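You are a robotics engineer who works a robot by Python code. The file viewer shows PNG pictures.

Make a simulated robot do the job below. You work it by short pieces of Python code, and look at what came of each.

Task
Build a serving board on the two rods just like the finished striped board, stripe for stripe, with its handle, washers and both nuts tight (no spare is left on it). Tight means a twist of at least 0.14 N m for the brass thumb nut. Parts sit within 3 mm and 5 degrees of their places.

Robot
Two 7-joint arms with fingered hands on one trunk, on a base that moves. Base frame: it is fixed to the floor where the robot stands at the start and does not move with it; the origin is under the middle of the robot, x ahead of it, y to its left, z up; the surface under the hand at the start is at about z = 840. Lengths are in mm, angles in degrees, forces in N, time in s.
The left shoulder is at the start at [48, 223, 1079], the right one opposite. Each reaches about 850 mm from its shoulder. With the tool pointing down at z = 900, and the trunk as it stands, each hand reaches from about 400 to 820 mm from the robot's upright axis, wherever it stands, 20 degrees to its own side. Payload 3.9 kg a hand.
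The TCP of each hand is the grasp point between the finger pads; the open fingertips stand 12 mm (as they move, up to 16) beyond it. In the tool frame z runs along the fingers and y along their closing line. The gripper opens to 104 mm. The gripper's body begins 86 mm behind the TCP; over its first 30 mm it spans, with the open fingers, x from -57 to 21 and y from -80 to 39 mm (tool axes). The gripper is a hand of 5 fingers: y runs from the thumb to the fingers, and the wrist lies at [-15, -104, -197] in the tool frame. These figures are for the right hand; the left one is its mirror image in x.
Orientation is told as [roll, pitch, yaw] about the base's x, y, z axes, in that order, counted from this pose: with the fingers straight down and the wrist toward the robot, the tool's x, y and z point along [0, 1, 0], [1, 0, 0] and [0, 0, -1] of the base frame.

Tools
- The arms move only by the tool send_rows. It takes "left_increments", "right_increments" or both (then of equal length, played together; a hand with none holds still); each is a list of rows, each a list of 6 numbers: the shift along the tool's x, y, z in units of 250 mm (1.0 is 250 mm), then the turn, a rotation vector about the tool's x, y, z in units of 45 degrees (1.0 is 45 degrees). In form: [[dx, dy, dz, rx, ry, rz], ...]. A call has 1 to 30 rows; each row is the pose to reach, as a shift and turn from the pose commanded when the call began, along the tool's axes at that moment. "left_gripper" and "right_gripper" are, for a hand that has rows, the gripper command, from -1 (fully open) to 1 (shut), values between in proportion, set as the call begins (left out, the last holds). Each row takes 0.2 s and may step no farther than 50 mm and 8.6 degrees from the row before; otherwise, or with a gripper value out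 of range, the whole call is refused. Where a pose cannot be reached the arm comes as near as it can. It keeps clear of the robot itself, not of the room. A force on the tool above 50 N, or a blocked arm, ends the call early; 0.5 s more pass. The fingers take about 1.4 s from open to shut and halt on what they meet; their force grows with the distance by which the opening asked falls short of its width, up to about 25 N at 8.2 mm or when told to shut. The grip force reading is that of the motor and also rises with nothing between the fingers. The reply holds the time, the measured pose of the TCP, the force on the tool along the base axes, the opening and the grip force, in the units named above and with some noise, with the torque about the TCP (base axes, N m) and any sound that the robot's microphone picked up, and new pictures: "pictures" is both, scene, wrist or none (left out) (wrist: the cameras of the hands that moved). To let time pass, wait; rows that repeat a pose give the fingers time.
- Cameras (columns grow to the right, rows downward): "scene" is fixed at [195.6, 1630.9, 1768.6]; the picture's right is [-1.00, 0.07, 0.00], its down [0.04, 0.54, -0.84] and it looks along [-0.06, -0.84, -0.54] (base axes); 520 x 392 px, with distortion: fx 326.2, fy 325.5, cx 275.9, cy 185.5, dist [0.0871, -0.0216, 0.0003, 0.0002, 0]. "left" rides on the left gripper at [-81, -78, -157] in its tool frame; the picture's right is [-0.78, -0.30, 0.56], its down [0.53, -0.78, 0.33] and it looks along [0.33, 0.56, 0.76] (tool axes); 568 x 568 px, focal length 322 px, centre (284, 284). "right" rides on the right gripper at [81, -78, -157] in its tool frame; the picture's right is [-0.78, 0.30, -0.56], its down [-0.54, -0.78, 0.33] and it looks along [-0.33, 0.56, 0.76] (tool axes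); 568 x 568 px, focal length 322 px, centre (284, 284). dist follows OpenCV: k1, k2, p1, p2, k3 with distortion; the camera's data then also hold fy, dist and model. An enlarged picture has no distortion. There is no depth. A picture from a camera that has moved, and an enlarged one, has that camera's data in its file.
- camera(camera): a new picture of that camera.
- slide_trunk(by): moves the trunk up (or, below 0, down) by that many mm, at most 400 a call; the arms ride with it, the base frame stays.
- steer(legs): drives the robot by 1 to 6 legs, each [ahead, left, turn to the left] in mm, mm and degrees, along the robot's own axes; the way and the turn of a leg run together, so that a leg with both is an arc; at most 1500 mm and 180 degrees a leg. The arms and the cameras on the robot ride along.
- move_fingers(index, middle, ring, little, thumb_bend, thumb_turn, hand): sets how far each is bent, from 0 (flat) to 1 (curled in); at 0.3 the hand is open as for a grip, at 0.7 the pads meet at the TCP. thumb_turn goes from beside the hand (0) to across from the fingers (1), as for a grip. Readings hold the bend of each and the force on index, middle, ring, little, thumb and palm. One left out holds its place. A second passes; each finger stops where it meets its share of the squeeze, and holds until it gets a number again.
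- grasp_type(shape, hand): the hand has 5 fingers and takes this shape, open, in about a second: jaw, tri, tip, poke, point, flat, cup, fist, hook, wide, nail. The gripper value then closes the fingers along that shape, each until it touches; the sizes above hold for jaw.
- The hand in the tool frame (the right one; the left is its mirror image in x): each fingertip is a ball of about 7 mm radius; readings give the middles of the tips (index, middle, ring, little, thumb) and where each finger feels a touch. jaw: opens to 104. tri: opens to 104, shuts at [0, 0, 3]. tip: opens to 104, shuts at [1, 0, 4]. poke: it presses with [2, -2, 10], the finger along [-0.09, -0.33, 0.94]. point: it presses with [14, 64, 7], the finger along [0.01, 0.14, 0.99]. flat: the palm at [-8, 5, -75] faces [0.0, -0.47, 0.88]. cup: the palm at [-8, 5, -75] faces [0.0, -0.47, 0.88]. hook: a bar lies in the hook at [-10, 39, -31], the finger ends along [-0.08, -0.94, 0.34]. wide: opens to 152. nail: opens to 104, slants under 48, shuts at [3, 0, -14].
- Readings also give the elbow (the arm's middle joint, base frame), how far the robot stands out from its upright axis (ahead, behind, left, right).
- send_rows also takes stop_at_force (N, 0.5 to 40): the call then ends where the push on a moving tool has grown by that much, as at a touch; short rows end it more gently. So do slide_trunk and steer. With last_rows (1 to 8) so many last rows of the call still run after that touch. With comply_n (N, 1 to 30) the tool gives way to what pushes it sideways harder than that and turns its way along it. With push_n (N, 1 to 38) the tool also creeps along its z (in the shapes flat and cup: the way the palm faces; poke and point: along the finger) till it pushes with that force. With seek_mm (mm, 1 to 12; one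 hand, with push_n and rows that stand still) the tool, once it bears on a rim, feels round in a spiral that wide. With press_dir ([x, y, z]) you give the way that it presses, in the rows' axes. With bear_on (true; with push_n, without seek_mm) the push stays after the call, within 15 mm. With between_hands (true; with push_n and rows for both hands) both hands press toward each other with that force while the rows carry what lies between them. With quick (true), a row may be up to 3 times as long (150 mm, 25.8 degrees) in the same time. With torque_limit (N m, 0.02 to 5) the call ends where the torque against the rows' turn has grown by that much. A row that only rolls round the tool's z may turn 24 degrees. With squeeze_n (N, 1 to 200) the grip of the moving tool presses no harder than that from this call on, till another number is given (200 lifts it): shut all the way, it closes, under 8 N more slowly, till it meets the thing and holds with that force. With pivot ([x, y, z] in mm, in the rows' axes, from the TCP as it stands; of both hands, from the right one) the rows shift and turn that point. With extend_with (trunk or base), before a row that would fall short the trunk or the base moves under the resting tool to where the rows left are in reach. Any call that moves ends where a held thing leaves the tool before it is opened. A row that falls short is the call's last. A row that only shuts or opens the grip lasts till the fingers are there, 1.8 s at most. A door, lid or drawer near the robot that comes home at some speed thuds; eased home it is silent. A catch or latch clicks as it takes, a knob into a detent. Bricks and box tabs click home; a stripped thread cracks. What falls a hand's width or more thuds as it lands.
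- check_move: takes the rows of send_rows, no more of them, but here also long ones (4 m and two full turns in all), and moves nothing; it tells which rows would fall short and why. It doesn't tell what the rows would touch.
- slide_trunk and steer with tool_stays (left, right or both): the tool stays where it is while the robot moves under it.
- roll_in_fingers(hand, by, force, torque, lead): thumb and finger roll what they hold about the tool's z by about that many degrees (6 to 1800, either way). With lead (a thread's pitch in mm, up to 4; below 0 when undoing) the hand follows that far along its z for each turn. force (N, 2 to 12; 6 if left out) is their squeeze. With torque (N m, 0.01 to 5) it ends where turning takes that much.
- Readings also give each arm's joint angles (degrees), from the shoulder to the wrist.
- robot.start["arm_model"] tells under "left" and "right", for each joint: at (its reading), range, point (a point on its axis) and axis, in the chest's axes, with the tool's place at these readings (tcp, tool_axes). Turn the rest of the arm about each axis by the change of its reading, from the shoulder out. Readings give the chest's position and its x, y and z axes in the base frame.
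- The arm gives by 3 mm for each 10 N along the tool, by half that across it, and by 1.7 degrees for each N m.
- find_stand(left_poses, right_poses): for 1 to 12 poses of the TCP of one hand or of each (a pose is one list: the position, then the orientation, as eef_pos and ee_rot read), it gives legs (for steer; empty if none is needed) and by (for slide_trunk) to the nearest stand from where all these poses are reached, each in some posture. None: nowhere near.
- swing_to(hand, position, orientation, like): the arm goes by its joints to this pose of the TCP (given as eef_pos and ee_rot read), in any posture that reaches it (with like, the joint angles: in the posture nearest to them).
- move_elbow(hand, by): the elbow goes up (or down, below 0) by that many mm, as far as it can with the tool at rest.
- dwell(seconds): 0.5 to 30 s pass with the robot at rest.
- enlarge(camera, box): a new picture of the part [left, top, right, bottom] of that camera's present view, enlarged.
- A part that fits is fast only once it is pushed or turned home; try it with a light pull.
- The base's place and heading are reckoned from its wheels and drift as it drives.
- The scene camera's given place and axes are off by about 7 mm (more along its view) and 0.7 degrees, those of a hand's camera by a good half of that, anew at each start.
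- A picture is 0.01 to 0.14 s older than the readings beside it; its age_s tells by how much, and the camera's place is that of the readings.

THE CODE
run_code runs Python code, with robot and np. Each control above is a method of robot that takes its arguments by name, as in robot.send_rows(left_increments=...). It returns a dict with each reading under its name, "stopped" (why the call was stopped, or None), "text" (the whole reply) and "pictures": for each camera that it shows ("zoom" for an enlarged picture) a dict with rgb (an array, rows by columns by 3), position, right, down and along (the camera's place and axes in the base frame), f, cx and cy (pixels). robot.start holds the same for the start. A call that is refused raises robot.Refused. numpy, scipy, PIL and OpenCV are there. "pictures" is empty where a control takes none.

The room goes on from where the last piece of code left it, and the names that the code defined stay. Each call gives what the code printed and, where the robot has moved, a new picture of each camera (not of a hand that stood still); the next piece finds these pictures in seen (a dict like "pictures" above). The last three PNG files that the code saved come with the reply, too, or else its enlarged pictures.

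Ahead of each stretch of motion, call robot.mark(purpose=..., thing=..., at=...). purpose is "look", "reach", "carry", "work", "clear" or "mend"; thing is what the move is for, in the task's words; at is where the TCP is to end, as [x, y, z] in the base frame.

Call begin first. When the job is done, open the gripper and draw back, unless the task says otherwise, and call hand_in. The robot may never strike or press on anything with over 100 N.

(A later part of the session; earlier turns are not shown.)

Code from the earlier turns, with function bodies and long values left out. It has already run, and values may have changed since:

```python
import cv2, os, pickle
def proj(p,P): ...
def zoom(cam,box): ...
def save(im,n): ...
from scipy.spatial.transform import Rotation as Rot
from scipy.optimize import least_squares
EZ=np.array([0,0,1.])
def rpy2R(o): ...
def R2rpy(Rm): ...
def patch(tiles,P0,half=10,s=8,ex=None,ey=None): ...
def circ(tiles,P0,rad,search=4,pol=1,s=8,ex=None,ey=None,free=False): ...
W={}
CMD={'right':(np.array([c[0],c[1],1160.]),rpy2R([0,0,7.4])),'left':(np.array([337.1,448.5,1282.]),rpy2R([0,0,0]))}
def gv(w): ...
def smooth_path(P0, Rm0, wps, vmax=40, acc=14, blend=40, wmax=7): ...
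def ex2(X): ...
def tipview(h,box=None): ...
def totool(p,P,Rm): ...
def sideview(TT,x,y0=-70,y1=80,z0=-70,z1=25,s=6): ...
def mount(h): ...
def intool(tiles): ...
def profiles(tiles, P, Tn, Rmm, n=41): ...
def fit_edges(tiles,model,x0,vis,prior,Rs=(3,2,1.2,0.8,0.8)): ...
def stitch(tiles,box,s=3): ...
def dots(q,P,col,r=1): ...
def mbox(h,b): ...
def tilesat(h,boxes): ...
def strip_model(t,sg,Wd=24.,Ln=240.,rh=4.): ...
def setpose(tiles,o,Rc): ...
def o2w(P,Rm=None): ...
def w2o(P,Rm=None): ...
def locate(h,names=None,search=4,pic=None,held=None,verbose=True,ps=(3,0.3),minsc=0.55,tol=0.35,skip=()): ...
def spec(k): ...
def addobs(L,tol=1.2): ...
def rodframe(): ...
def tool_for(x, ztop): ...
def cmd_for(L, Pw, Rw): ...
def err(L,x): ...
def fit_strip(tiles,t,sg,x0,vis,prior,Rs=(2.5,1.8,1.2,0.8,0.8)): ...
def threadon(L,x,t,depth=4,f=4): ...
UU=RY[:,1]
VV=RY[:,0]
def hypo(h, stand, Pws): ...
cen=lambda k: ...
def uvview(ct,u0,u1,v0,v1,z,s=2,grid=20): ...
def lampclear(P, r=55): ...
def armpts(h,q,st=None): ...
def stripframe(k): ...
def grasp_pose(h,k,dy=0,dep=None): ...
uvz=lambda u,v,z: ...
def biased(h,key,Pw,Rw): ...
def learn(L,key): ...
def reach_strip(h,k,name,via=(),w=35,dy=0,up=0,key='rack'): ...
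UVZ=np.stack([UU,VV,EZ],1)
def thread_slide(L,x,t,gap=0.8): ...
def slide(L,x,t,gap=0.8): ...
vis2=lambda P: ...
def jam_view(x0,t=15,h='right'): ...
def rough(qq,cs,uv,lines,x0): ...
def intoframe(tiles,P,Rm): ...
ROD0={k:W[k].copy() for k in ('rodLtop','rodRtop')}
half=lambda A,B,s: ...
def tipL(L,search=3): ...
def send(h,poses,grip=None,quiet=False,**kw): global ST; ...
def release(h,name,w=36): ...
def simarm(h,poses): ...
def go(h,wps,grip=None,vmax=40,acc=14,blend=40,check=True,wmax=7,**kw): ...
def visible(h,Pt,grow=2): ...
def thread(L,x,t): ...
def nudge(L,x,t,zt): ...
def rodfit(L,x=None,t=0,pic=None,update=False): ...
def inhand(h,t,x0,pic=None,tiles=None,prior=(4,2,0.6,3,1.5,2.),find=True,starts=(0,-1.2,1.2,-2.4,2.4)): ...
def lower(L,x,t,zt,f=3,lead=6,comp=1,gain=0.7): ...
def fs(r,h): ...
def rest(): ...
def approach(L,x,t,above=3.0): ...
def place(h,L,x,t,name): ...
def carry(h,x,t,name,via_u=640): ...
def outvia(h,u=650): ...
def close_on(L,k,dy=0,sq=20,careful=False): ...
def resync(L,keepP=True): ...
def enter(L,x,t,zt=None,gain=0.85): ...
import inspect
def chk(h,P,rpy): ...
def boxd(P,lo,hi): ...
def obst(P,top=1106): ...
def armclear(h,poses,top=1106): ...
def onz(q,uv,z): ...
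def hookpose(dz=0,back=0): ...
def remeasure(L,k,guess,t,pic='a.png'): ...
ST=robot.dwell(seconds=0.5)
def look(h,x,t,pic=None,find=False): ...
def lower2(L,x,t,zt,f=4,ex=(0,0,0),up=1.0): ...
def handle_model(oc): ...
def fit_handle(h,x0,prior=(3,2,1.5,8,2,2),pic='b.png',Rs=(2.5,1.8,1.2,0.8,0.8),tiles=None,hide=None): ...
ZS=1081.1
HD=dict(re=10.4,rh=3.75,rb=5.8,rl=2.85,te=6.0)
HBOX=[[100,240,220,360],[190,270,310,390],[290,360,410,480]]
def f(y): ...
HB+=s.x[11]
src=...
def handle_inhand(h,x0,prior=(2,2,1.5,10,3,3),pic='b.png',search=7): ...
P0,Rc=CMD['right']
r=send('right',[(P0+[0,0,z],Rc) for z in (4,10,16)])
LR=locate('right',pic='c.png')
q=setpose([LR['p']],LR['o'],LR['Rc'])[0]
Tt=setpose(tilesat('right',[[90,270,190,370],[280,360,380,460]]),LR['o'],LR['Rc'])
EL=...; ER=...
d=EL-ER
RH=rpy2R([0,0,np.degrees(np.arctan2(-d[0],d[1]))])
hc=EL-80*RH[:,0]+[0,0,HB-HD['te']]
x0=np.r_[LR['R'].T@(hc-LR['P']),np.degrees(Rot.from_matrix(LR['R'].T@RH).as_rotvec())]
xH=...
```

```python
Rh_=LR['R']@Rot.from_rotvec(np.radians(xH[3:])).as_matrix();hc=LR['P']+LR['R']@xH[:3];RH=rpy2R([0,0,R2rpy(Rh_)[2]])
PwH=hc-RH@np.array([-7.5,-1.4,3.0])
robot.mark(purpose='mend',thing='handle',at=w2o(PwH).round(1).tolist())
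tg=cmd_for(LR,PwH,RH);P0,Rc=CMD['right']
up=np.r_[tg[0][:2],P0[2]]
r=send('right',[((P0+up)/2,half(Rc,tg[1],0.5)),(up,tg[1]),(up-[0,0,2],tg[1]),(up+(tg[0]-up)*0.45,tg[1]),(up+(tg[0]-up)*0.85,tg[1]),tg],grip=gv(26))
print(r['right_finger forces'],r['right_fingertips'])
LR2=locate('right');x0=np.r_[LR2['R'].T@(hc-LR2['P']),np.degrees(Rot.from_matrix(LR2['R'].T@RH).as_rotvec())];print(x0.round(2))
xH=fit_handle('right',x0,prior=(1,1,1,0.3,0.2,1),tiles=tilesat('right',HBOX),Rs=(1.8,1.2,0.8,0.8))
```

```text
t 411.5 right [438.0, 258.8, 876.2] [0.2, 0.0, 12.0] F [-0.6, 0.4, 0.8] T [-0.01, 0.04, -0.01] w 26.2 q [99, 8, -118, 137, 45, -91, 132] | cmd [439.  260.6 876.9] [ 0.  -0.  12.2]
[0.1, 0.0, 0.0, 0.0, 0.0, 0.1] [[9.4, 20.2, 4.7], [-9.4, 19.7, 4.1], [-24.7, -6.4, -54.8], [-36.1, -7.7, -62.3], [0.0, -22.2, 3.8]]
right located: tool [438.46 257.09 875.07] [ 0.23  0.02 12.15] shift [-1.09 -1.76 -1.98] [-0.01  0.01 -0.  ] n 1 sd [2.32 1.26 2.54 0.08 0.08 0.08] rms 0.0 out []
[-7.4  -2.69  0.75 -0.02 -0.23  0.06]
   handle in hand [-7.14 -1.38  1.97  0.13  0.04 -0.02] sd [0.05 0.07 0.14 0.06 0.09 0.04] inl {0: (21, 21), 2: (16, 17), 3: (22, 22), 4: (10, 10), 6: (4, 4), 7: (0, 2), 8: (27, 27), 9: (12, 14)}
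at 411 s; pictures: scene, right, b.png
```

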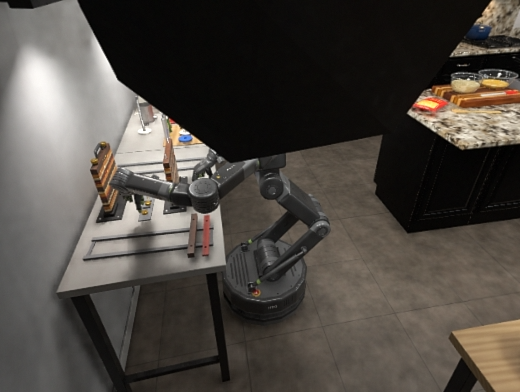

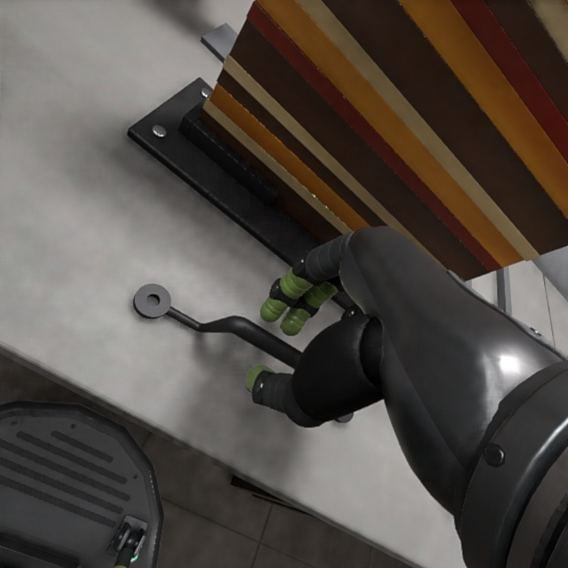

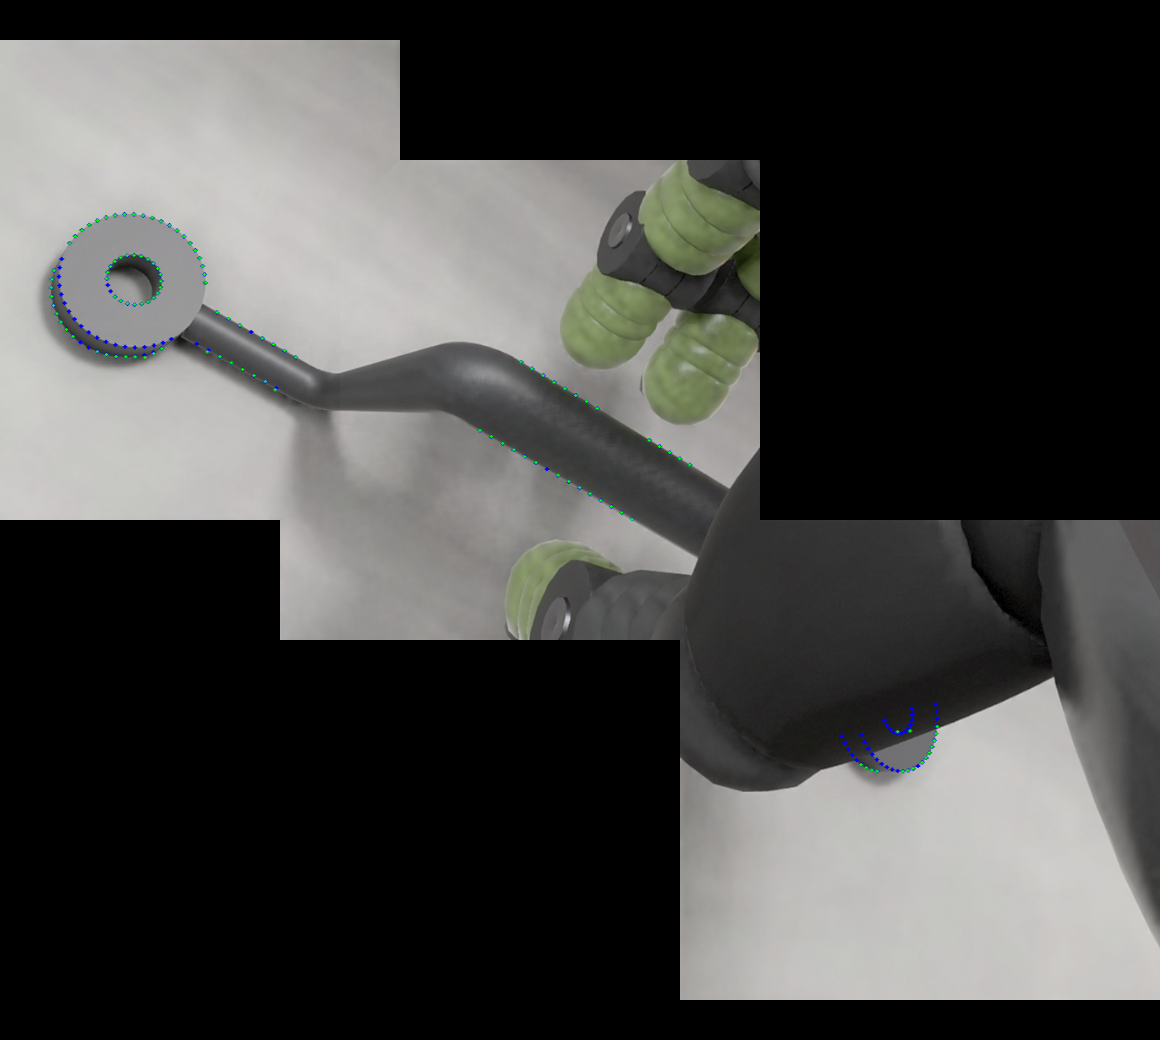

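```python
P0,Rc=CMD['right']
r=send('right',[(P0+[0,0,0.5],Rc)]*5,grip=1,squeeze_n=10);print(r['right_finger forces'],r['right_fingertips'],r.get('right_touch'))
xH=handle_inhand('right',xH)
```

```text
t 413.5 right [438.0, 258.8, 876.3] [0.2, 0.0, 12.0] F [0.6, -0.4, -1.1] T [0.02, -0.01, -0.01] w 6.5 q [99, 8, -118, 137, 45, -91, 132] | cmd [439.  260.6 877.4] [ 0.  -0.  12.2]
[4.4, 5.4, 0.0, 0.0, 9.8, 0.0] [[8.3, 10.9, 4.3], [-9.6, 9.9, 3.8], [-25.8, -7.1, -62.0], [-36.1, -6.2, -68.1], [-0.4, -10.9, 3.0]] [[9.3, 6.0, 3.1], [-9.7, 5.3, 3.8], None, None, [-0.5, -6.2, 1.4]]
   eye shift [-0.3  3.9  0. ] alts [(120, 1.6, 0.4), (118, 1.6, 0.4), (117, 1.6, 0.4), (115, 1.5, 0.4), (114, 1.6, 0.4)]
   handle in hand [-7.4  -1.05  1.57  1.39  0.39  2.84] sd [0.05 0.09 0.15 0.07 0.1  0.05] inl {0: (20, 20), 2: (17, 17), 3: (22, 23), 4: (15, 15), 6: (3, 4), 7: (16, 17), 8: (19, 20), 9: (12, 14)}
at 414 s; pictures: scene, right, b.png
```

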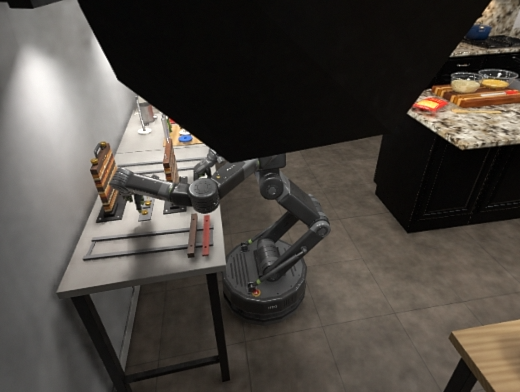

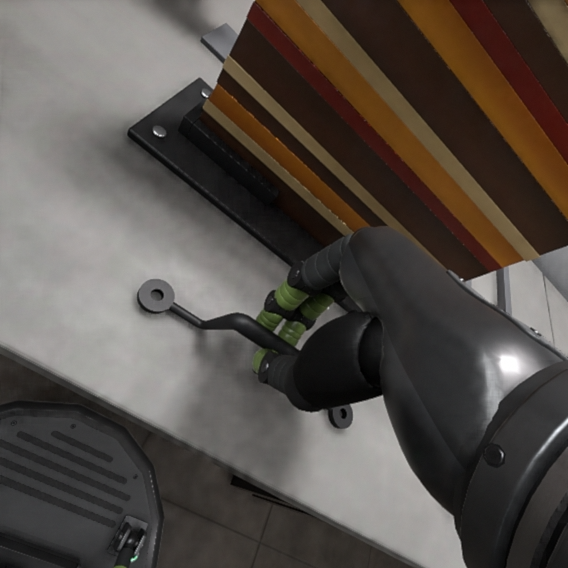

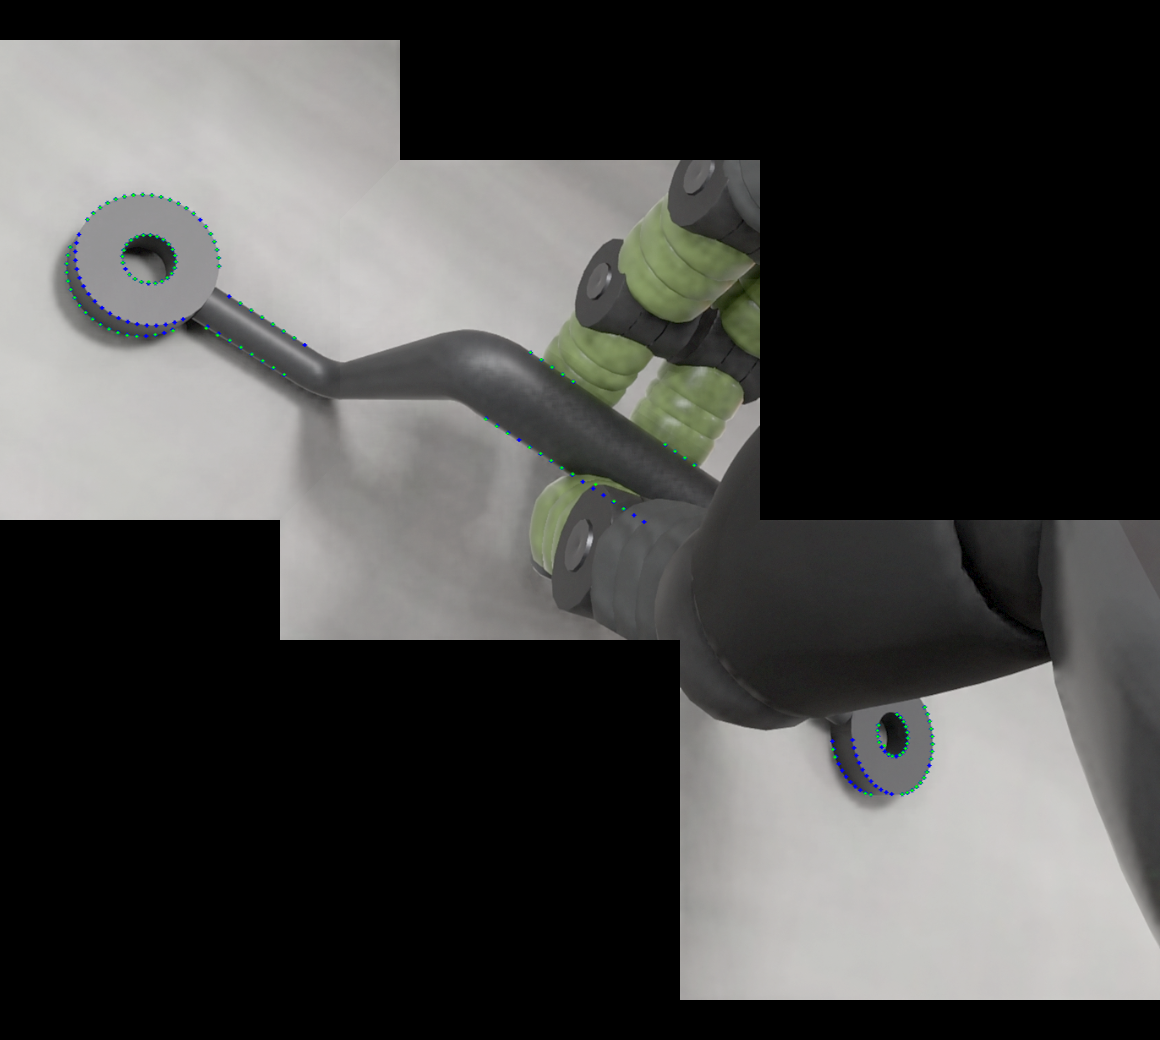

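```python
def herr(L,x):
    RC,RY=rodframe();Rs=L['R']@Rot.from_rotvec(np.radians(x[3:])).as_matrix();Ps=L['P']+L['R']@x[:3];o=[]
    for s_,k in ((1,'rodLtop'),(-1,'rodRtop')):
        d=Ps+Rs@np.array([80*s_,0,HB])-W[k];o.append([d@RY[:,1],d@RY[:,0],d[2]])
    print('eye bottom-rod tip (ahead,left,up): L',np.round(o[0],2),'R',np.round(o[1],2),'tilt',R2rpy(Rs).round(2));return np.array(o)
robot.mark(purpose='carry',thing='handle',at=w2o(tool_for(xH,ZS+HB)[0]).round(1).tolist())
P0,Rc=CMD['right'];Pw,Rw=tool_for(xH,1104.3+HB+11);tg=w2o(Pw-np.array([0,-1.5,0]),Rw)
wps=[(P0+[0,0,70],Rc),(w2o(uvz(520,200,1150)),tg[1]),(tg[0]+[0,0,18],tg[1]),tg]
r=go('right',wps,vmax=32,acc=6,blend=30);print(r['right_finger forces'],r['right_fingertips'],r.get('right_touch'))
LR=locate('right',pic='c.png');xH=handle_inhand('right',xH,prior=(2,2,1.5,15,5,4));e=herr(LR,xH);tipL(LR)
```

```text
t 417.4 right [569.2, 291.4, 1152.7] [-0.5, -1.4, 10.5] F [0.4, -0.2, -0.5] T [0.01, -0.01, 0.01] w 4.3 q [123, 19, -88, 108, 82, -90, 87] | cmd [ 570.2  292.3 1152.5] [-0.4 -1.4 10.7]
[3.6, 6.4, 0.1, 0.1, 9.8, 0.0] [[9.4, 10.1, 4.3], [-7.4, 8.7, 3.4], [-24.6, -4.0, -66.0], [-37.3, -5.8, -70.7], [0.1, -12.1, 3.9]] [[9.2, 5.0, 3.2], [-8.1, 4.7, 2.6], None, None, [-0.3, -5.9, 2.5]]
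right located: tool [ 568.19  289.67 1152.89] [-0.44 -1.35 10.43] shift [-0.02 -2.28  0.94] [-0.   -0.04 -0.02] n 5 sd [0.58 0.64 0.35 0.06 0.08 0.04] rms 0.1 out [('nutA', 0.6)]
   eye shift [0.5 0.5 0. ] alts [(124, 2.0, 1.3), (121, 2.0, 1.3), (121, 2.0, 1.3), (120, 1.9, 1.3), (119, 2.0, 1.3)]
   handle in hand [-7.23 -1.7   2.01 -2.02  1.28  2.21] sd [0.05 0.09 0.15 0.07 0.1  0.04] inl {0: (19, 20), 2: (19, 19), 3: (23, 23), 4: (14, 14), 6: (8, 8), 7: (11, 12), 8: (17, 17), 9: (16, 16)}
eye bottom-rod tip (ahead,left,up): L [-0.83  1.49 12.34] R [0.17 1.52 9.59] tilt [ 0.93 -3.36  8.2 ]
   tip rodLtop [-3.14  0.42  0.  ] score 0.33 r 2.03
at 417 s; pictures: scene, right, c.png, b.png
```

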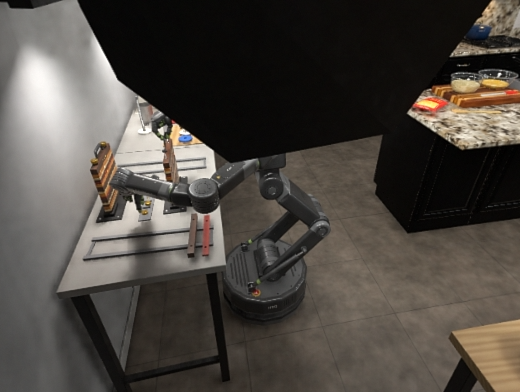

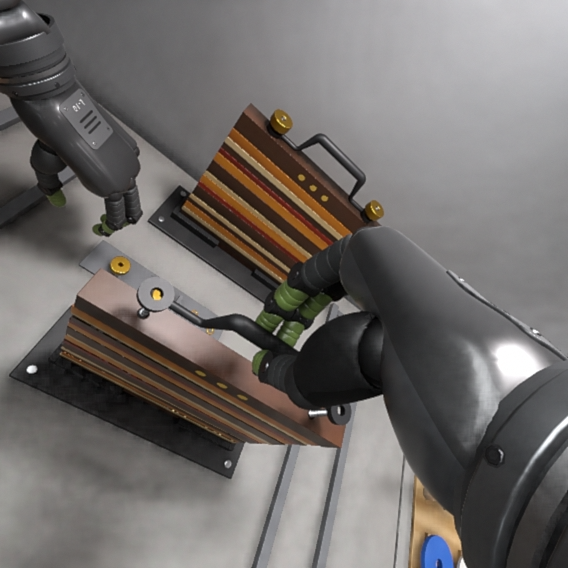

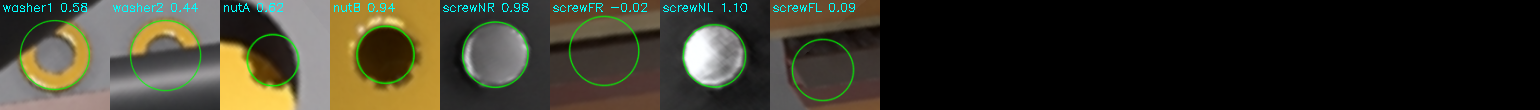

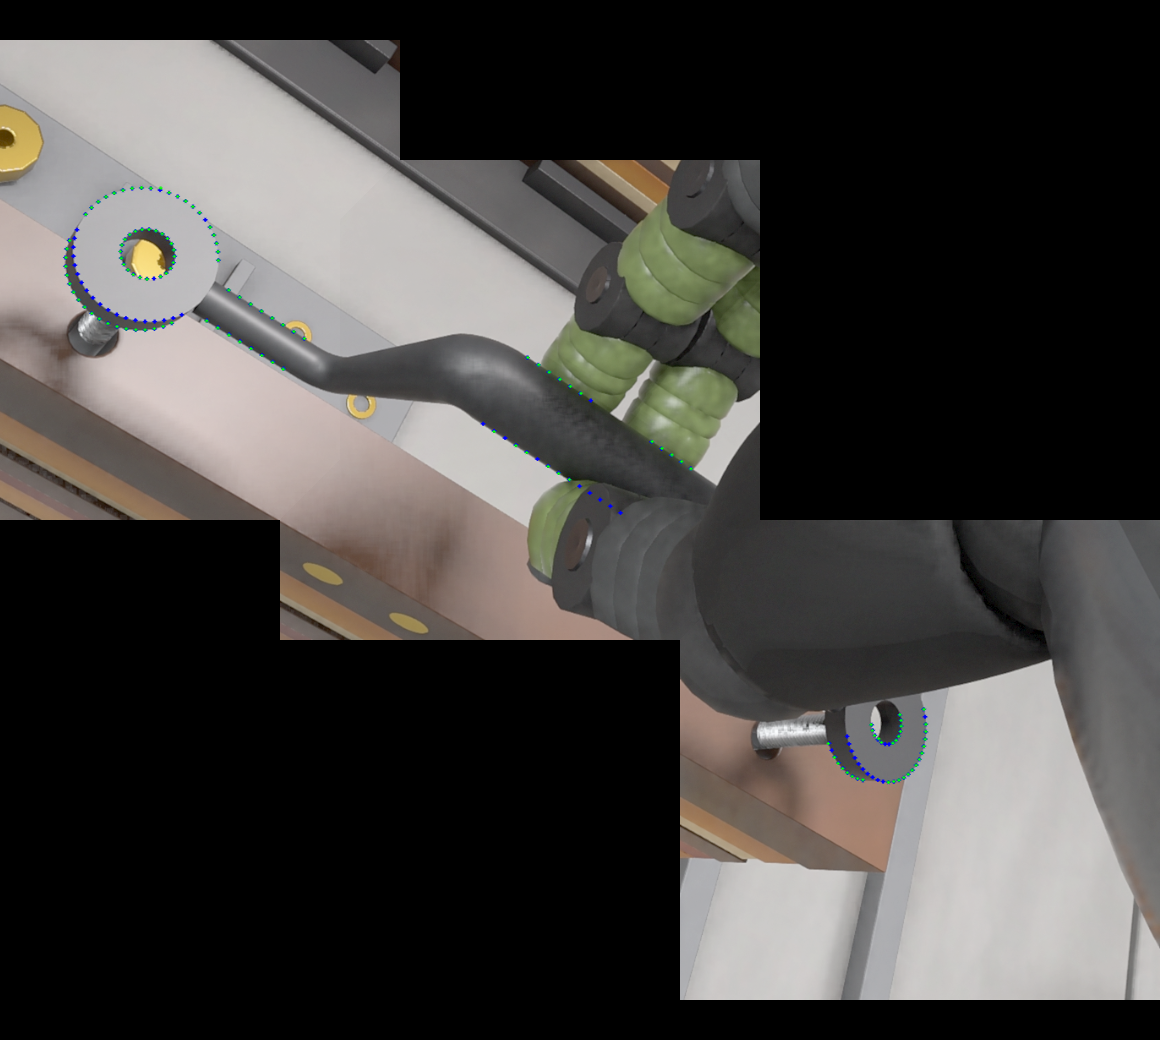

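```python
def rodfit2(L,zs=(1084,1092),which=('rodLtop','rodRtop'),zs2=None,pic='a.png',update=True,r0=2.95):
    h=L['h'];q=setpose([L['p']],L['o'],L['Rc'])[0];o=L['o'];tiles=[];P=[];S=[];Nn=[]
    for k in which:
        c=W[k];v=o-c;v[2]=0;v/=np.linalg.norm(v);w=np.cross(EZ,v);zz=zs if (k==which[0] or zs2 is None) else zs2
        uv=proj(q,np.r_[c[:2],np.mean(zz)]);x0=int(np.clip(uv[0]-47,0,474));y0=int(np.clip(uv[1]-47,0,474));tiles.append(zoom(h,[x0,y0,x0+94,y0+94]))
        for sg in (1,-1):
            for z in np.arange(zz[0],zz[1]+.1,0.8):P.append(np.r_[c[:2],z]+sg*r0*w);S.append(sg*w);Nn.append(k)
    tiles=setpose(tiles,o,L['Rc']);P=np.array(P);S=np.array(S);T=np.tile(EZ,(len(P),1)).astype(float);y=np.zeros(3)
    tf=lambda y:P+UU*y[0]+VV*y[1]+S*y[2]
    for Rmm in (1.5,1.0,0.7):
        off,ok,N,b=profiles(tiles,tf(y),T,Rmm);Q=tf(y)+off[:,None]*N;n=np.cross(T,Q-o);n/=np.linalg.norm(n,axis=1)[:,None]
        s=least_squares(lambda y:np.r_[((tf(y)-o)*n).sum(1)[ok]/0.1,y/[1.5,1.5,0.15]],y,loss='soft_l1');y=s.x
    print('   rods off (ahead,left,dr)',y.round(2),'n',{k:int((ok&(np.array(Nn)==k)).sum()) for k in which},'rms',np.sqrt(np.mean(s.fun[:-3]**2)).round(1))
    ims=[]
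    for t in tiles:
        t=dict(t);t['rgb']=t['rgb'].copy();dots(t,tf(y),(0,0,255),1.5);dots(t,Q[ok],(0,255,0),1);ims.append(t['rgb'])
    if pic:save(np.hstack(ims),pic)
    if update:
        for k in ('rodLtop','rodRtop'):W[k]=W[k]+UU*y[0]+VV*y[1]
    return y
print([((W[k]-ROD0[k])@UVZ).round(2) for k in ('rodLtop','rodRtop')] if isinstance(ROD0,dict) else ROD0)
y=rodfit2(LR,zs=(1084,1091),zs2=(1085,1100),update=False)
```

```text
[array([-0.45,  0.63,  0.  ]), array([-0.45,  0.63,  0.  ])]
   rods off (ahead,left,dr) [ 0.23 -0.49 -0.32] n {'rodLtop': 10, 'rodRtop': 30} rms 1.2
at 417 s; pictures: a.png
```

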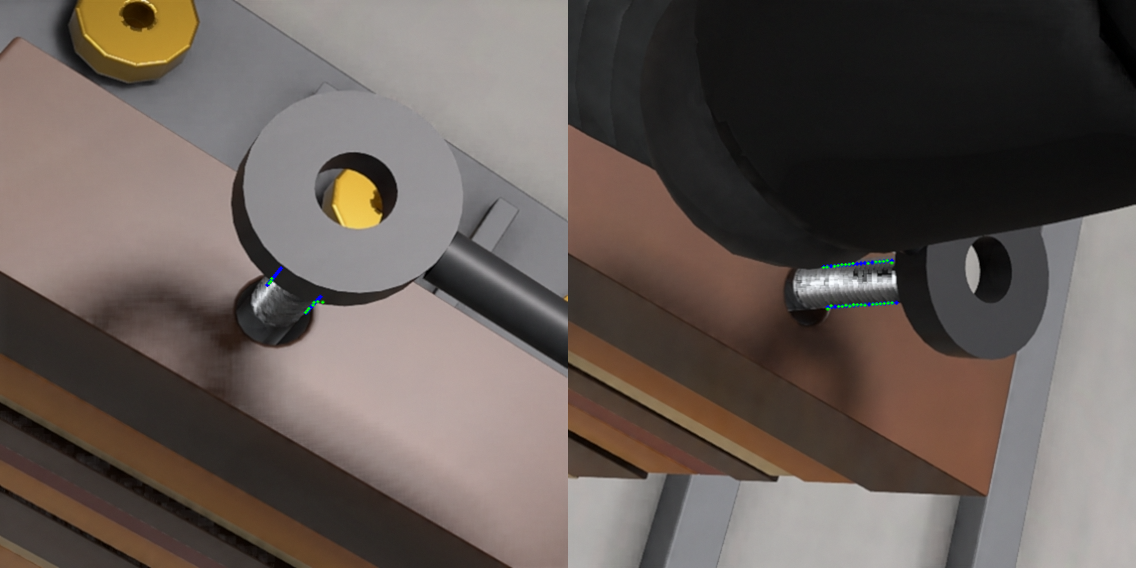

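```python
Pw,Rw=tool_for(xH,1104.3+HB+3.5);a=cmd_for(LR,Pw+0.15*UU-0.2*VV,Rw);r=send('right',smooth_path(*CMD['right'],[a],vmax=5,acc=5,wmax=1.5))
LR=locate('right');xH=handle_inhand('right',xH,prior=(2,2,1.5,10,3,3),search=4);y=rodfit2(LR,zs=(1084,1096),zs2=(1085,1096),update=False);e=herr(LR,xH)
```

```text
t 418.5 right [573.0, 290.2, 1144.5] [-1.2, 2.0, 10.6] F [-0.4, 0.2, -0.6] T [0.01, 0.01, 0.0] w 4.3 q [121, 19, -88, 106, 84, -91, 84] | cmd [ 573.   291.6 1144.8] [-1.2  2.  10.4]
right located: tool [ 571.86  287.64 1144.95] [-1.11  2.05 10.53] shift [ 0.03 -0.64  1.34] [-0.02  0.   -0.05] n 4 sd [0.6  0.62 0.34 0.06 0.08 0.04] rms 0.1 out []
   eye shift [0. 0. 0.] alts [(122, 1.9, 1.3), (120, 1.9, 1.3), (119, 1.9, 1.3), (117, 1.9, 1.3), (117, 1.9, 1.3)]
   handle in hand [-7.27 -1.85  1.81 -2.35  1.32  2.16] sd [0.05 0.09 0.17 0.06 0.11 0.05] inl {0: (19, 21), 2: (13, 14), 3: (23, 24), 4: (14, 14), 6: (8, 8), 7: (14, 14), 8: (23, 23), 9: (16, 16)}
   rods off (ahead,left,dr) [ 0.12 -0.65 -0.19] n {'rodLtop': 3, 'rodRtop': 24} rms 1.4
eye bottom-rod tip (ahead,left,up): L [ 0.21 -1.58  3.69] R [ 1.58 -1.57  3.05] tilt [ 0.18 -0.32  8.39]
at 419 s; pictures: scene, right, b.png, a.png
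```

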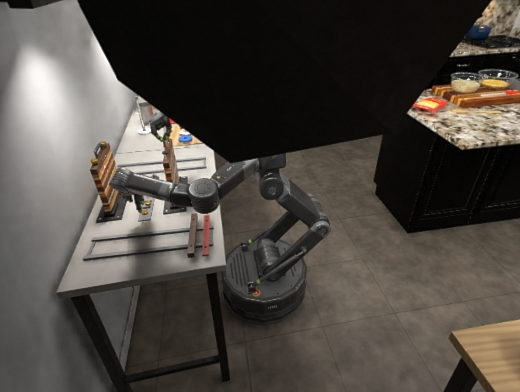

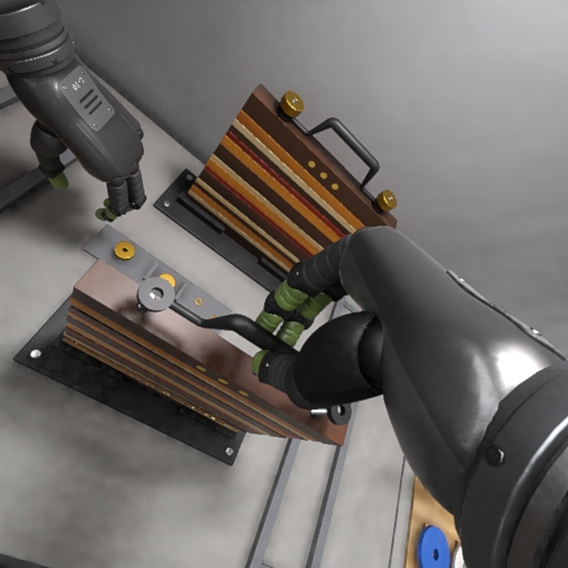

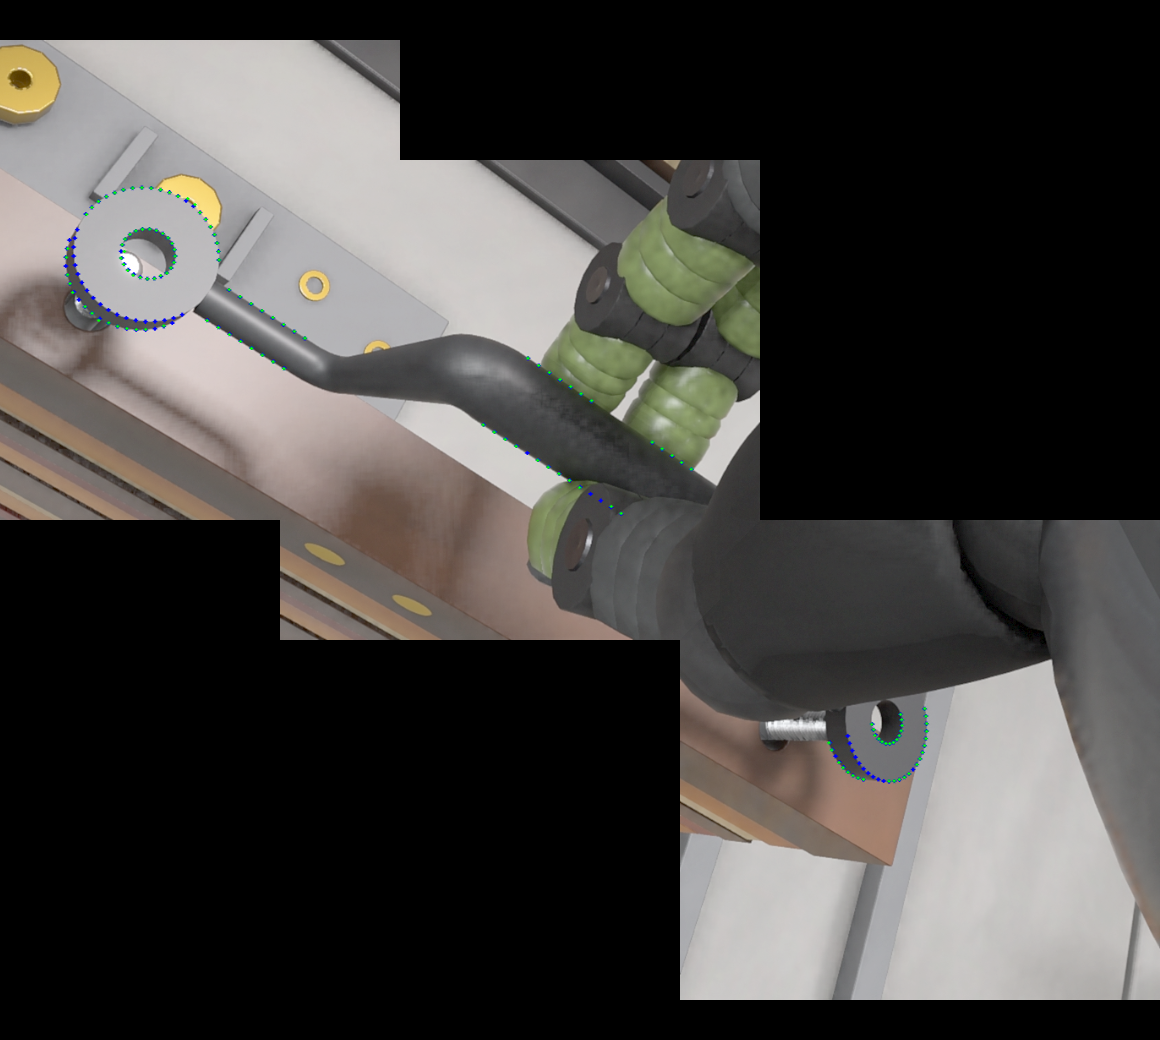

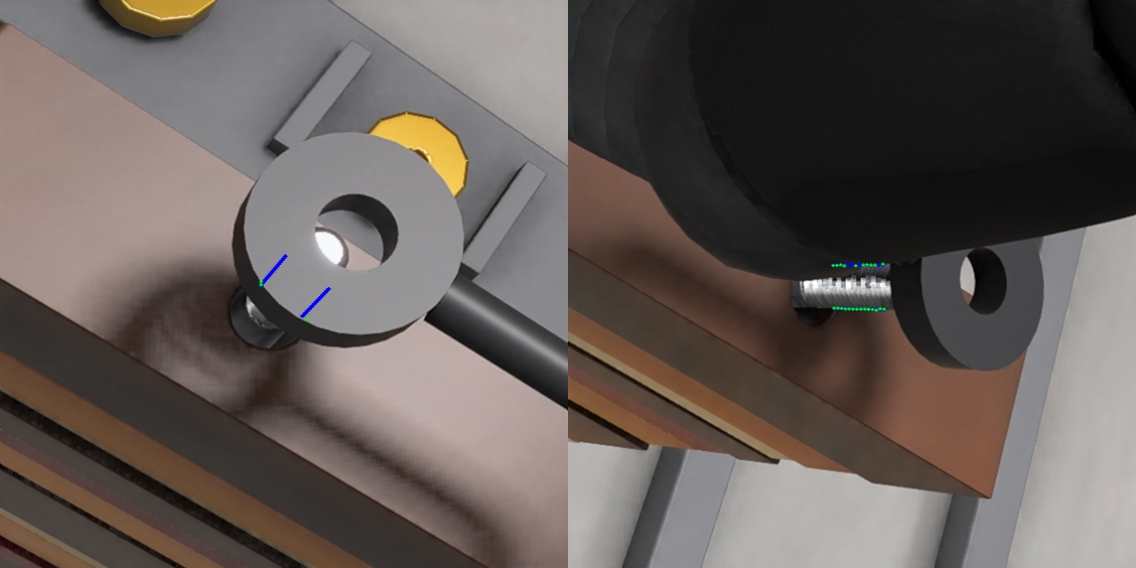

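```python
q=setpose([LR['p']],LR['o'],LR['Rc'])[0];uv=proj(q,W['rodLtop']);z=setpose([zoom('right',[uv[0]-47,uv[1]-47,uv[0]+47,uv[1]+47])],LR['o'],LR['Rc'])
im,f_=patch(z,W['rodLtop'],8,40,-VV,-UU);im=im.copy()
for r_ in (2.0,3.0):cv2.circle(im,(320,320),int(r_*40),(255,0,0),1)
save(im,'a.png')
```

```text
at 419 s; pictures: a.png
```

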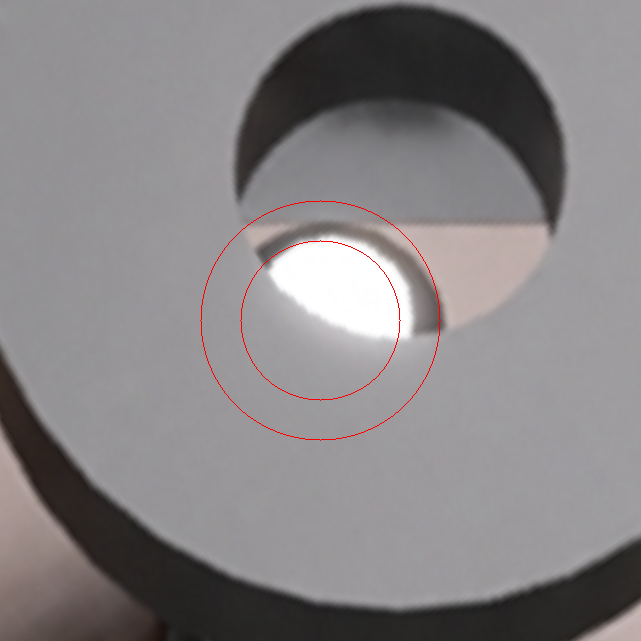

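```python
for k in ('rodLtop','rodRtop'):W[k]=W[k]+0.05*UU-0.25*VV
Pa,Ra=tool_for(xH,1104.3+HB+2.5);a=cmd_for(LR,Pa-0.1*UU,Ra);Pb,Rb=tool_for(xH,ZS+HB-2.5);b=cmd_for(LR,Pb-0.1*UU,Rb);dz=a[0][2]-b[0][2]
ps=[a]+[(a[0]+(b[0]-a[0])*s_/dz,b[1]) for s_ in (1.5,4,8,15,22,dz)]
r=send('right',ps,stop_at_force=2.5);print(r['right_finger forces'])
LR=locate('right');xH=handle_inhand('right',xH,prior=(2,2,1.5,10,4,3),search=4);e=herr(LR,xH);print('gap',e[:,2]+1104.3-ZS)
```

```text
t 420.9 right [572.4, 291.6, 1119.9] [-1.3, 2.1, 10.2] F [0.4, 0.4, 0.1] T [0.0, 0.0, -0.01] w 3.0 q [119, 18, -90, 108, 82, -90, 87] | cmd [ 572.2  292.9 1120.3] [-1.4  2.3  9.9]
   STOP stopped in row 7 (right hand): the force on the tool changed by as much as was asked; the commanded pose now l
[0.6, 0.0, 0.1, 0.1, 0.1, 0.0]
right located: tool [ 570.98  290.38 1119.59] [-1.31  2.08 10.01] shift [-2.19  1.09 -1.15] [-0.02  0.05 -0.09] n 4 sd [0.63 0.6  0.33 0.07 0.07 0.04] rms 0.09 out []
   eye shift [-1.   3.8  0. ] alts [(39, -6.5, 5.1), (36, 2.9, -0.9), (35, 1.8, 0.7), (31, 2.7, -0.5), (27, 5.5, -1.3)]
   handle in hand [ -9.82  -7.41  -6.87 -15.71   5.4    1.18] sd [0.09 0.17 0.28 0.17 0.17 0.07] inl {0: (7, 15), 2: (14, 14), 3: (2, 8), 4: (4, 7), 6: (1, 2), 7: (4, 8), 8: (7, 13), 9: (9, 10)}
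eye bottom-rod tip (ahead,left,up): L [ 1.13  1.36 -6.07] R [  5.38   1.85 -17.83] tilt [  4.28 -13.58   8.42]
gap [17.13117787  5.37057547]
at 421 s; pictures: scene, right, b.png
```

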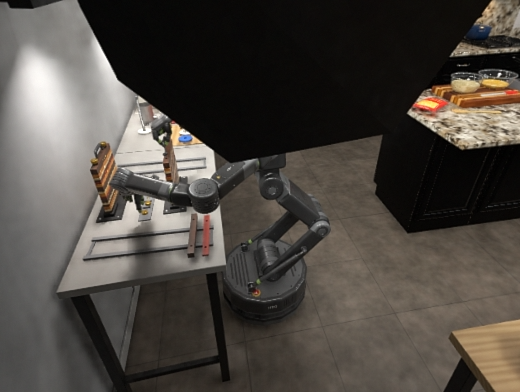

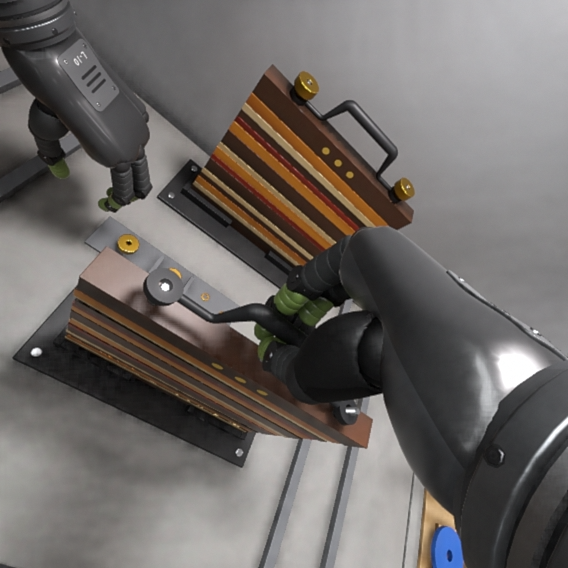

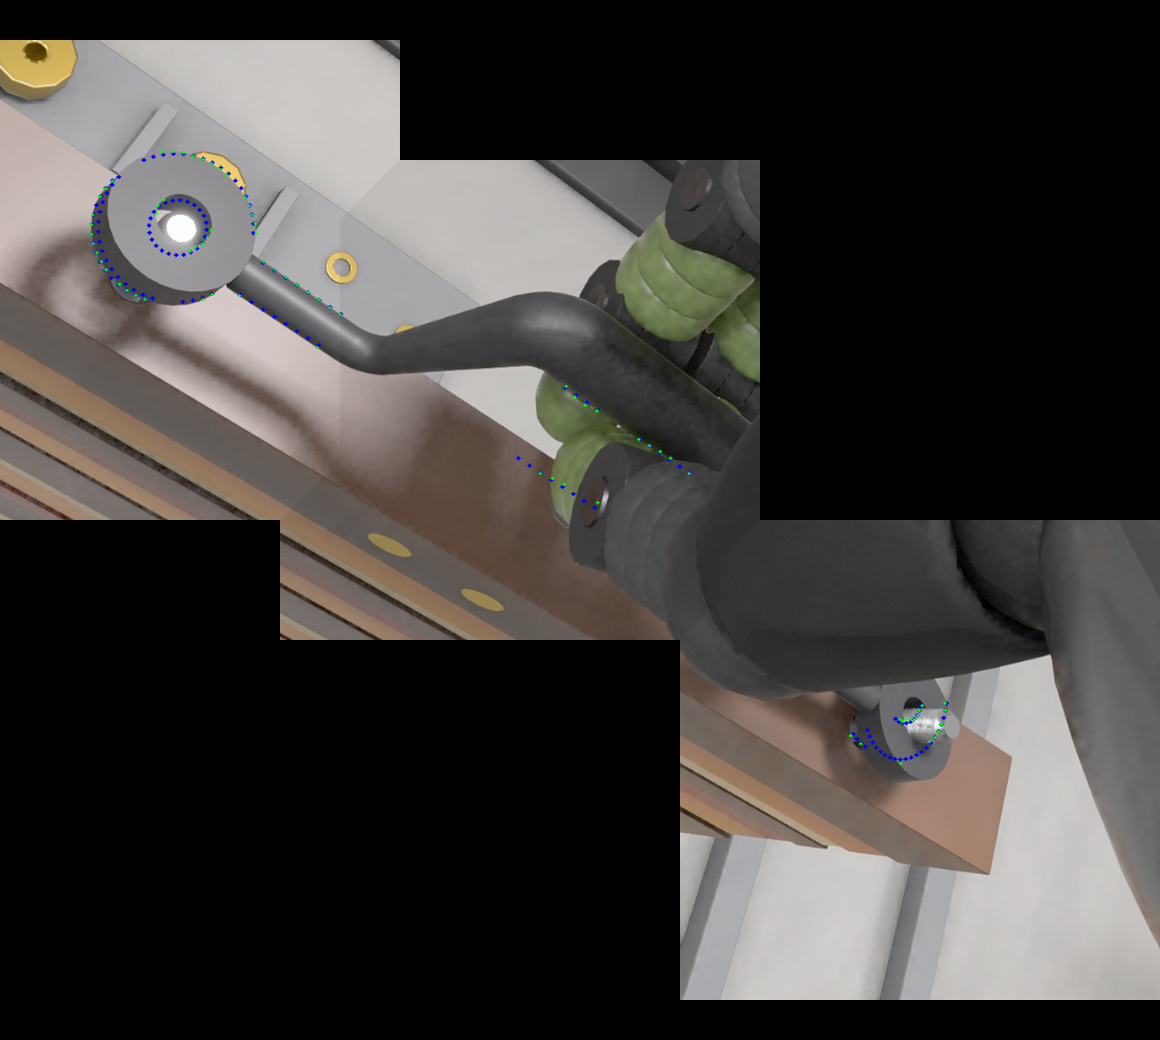

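```python
print(ST['right_fingertips'],ST.get('right_touch'))
HB2=[[110,230,230,350],[190,250,310,370],[290,360,410,480]]
tl=tilesat('right',HB2);RC,RY=rodframe();out=[]
for zl in (-4,-7):
  for zr in (-12,-16):
    for pit in (0,8,16):
        Rw=RY@rpy2R([0,0,0]).T@rpy2R([np.degrees((zl-zr)/160),pit,0]);Pm=RC+[0,0,(zl+zr)/2]-Rw@[0,0,HB]
        x0=np.r_[LR['R'].T@(Pm-LR['P']),np.degrees(Rot.from_matrix(LR['R'].T@Rw).as_rotvec())]
        x=fit_handle('right',x0,(3,4,3,10,4,2),None,tiles=tl,verbose=False,Rs=(3,2.5,1.8,1.2,0.8,0.8));out.append((fit_handle.sc,x))
out.sort(key=lambda a:-a[0]);print([round(a[0]) for a in out])
xH=fit_handle('right',out[0][1],(3,4,3,10,4,2),'b.png',tiles=tl,Rs=(0.8,0.8));e=herr(LR,xH)
```

```text
[[8.4, 6.7, 2.5], [-8.9, 3.6, 3.1], [-24.6, -4.0, -66.0], [-37.3, -5.8, -70.7], [1.5, -3.6, 1.1]] [[10.0, 8.1, -11.7], None, None, None, None]
[84, 84, 83, 81, 81, 79, 57, 57, 55, 54, 51, 40]
   handle in hand [-10.09   2.85 -11.62   7.83   5.81   1.04] sd [0.04 0.11 0.17 0.14 0.09 0.05] inl {0: (17, 18), 2: (19, 19), 3: (18, 20), 4: (11, 12), 6: (3, 7), 7: (10, 15), 8: (3, 5), 9: (14, 14)}
eye bottom-rod tip (ahead,left,up): L [-1.54  1.46 -1.89] R [ -0.1    1.94 -14.17] tilt [4.42 9.93 9.18]
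at 421 s; pictures: b.png
```

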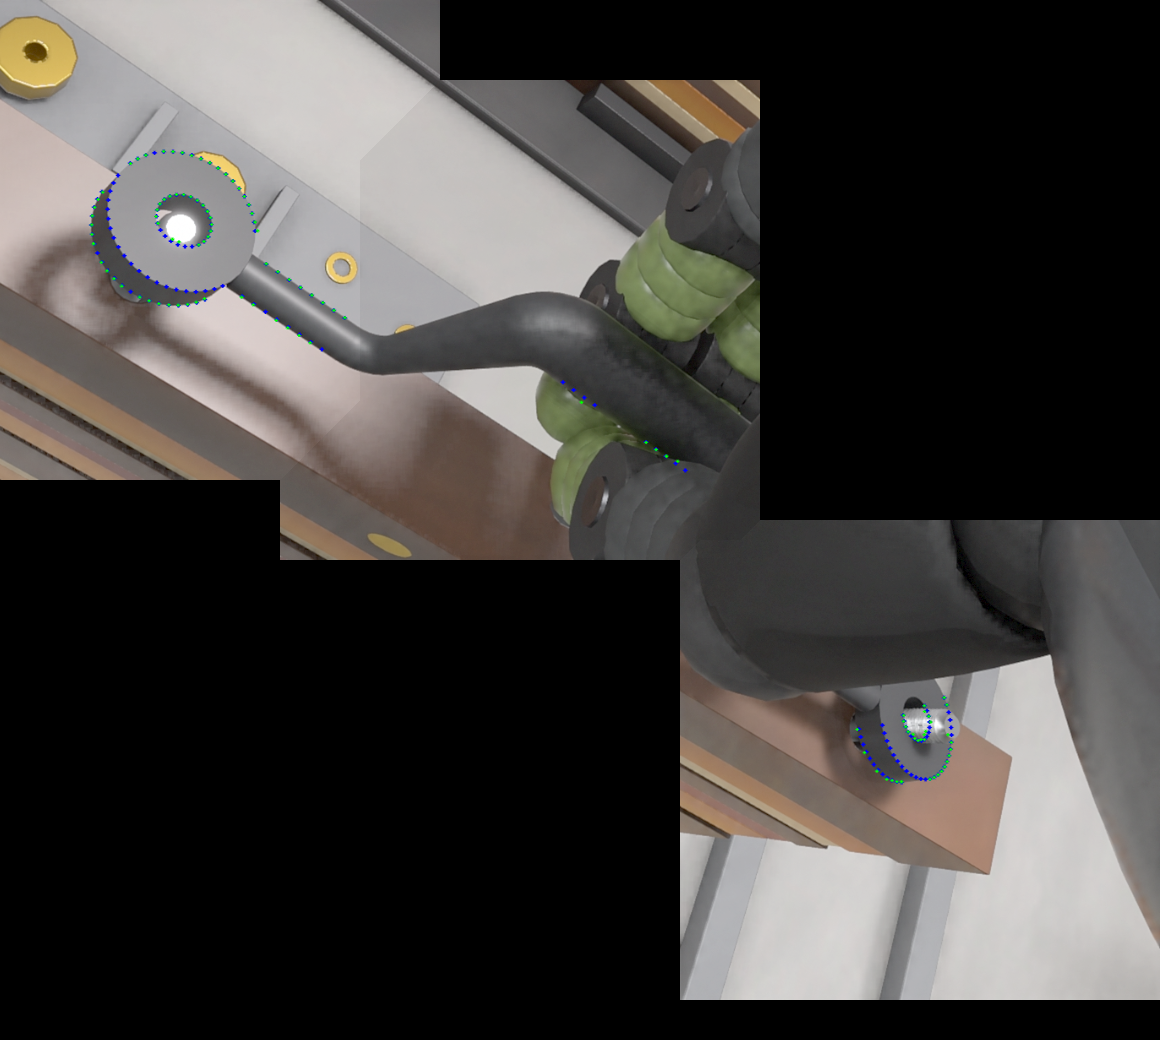

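```python
LR=locate('right',pic='c.png')
q=setpose([LR['p']],LR['o'],LR['Rc'])[0];uv=proj(q,W['rodLtop']);z=setpose([zoom('right',[uv[0]-47,uv[1]-47,uv[0]+47,uv[1]+47])],LR['o'],LR['Rc'])
P,sc,_=circ(z,W['rodLtop'],2.1,3,-1);print('tip',((P-W['rodLtop'])@UVZ).round(2),sc,circ.r);TL=P
im,f_=patch(z,W['rodLtop'],12,26,-VV,-UU);im=(255*(im/255.)**0.6).astype(np.uint8)
uv=proj(q,W['rodRtop']);z2=setpose([zoom('right',[uv[0]-47,uv[1]-47,uv[0]+47,uv[1]+47])],LR['o'],LR['Rc'])
P,sc,_=circ(z2,W['rodRtop'],2.1,3,0);print('tipR',((P-W['rodRtop'])@UVZ).round(2),sc,circ.r)
im2,f_=patch(z2,W['rodRtop'],12,26,-VV,-UU);im2=(255*(im2/255.)**0.6).astype(np.uint8)
for i_ in (im,im2):
    for r_ in (2.0,3.0):cv2.circle(i_,(312,312),int(r_*26),(255,0,0),1)
save(np.hstack([im,im2]),'a.png')
xH=fit_handle('right',xH,(3,4,3,10,4,2),None,tiles=tilesat('right',HB2),Rs=(0.8,0.8),hide=lambda P,G:G==7);e=herr(LR,xH)
save(robot.camera(camera='left')['pictures']['left']['rgb'],'b.png')
```

```text
right located: tool [ 570.96  290.37 1119.59] [-1.31  2.08 10.01] shift [-2.21  1.08 -1.15] [-0.02  0.04 -0.09] n 4 sd [0.63 0.6  0.34 0.07 0.07 0.04] rms 0.09 out []
tip [-0.21  0.51  0.  ] 0.9422644082058396 2.201466918907702
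tipR [0.13 1.84 0.  ] 0.44865768656043764 2.213276511362955
   handle in hand [-10.11   2.73 -11.79   7.82   5.9    1.  ] sd [0.04 0.11 0.18 0.13 0.1  0.06] inl {0: (16, 17), 2: (18, 18), 3: (18, 19), 4: (10, 10), 6: (4, 6), 8: (4, 5), 9: (15, 15)}
eye bottom-rod tip (ahead,left,up): L [-1.71  1.48 -1.58] R [ -0.19   1.98 -14.12] tilt [4.51 9.92 9.22]
at 421 s; pictures: c.png, a.png, b.png
```

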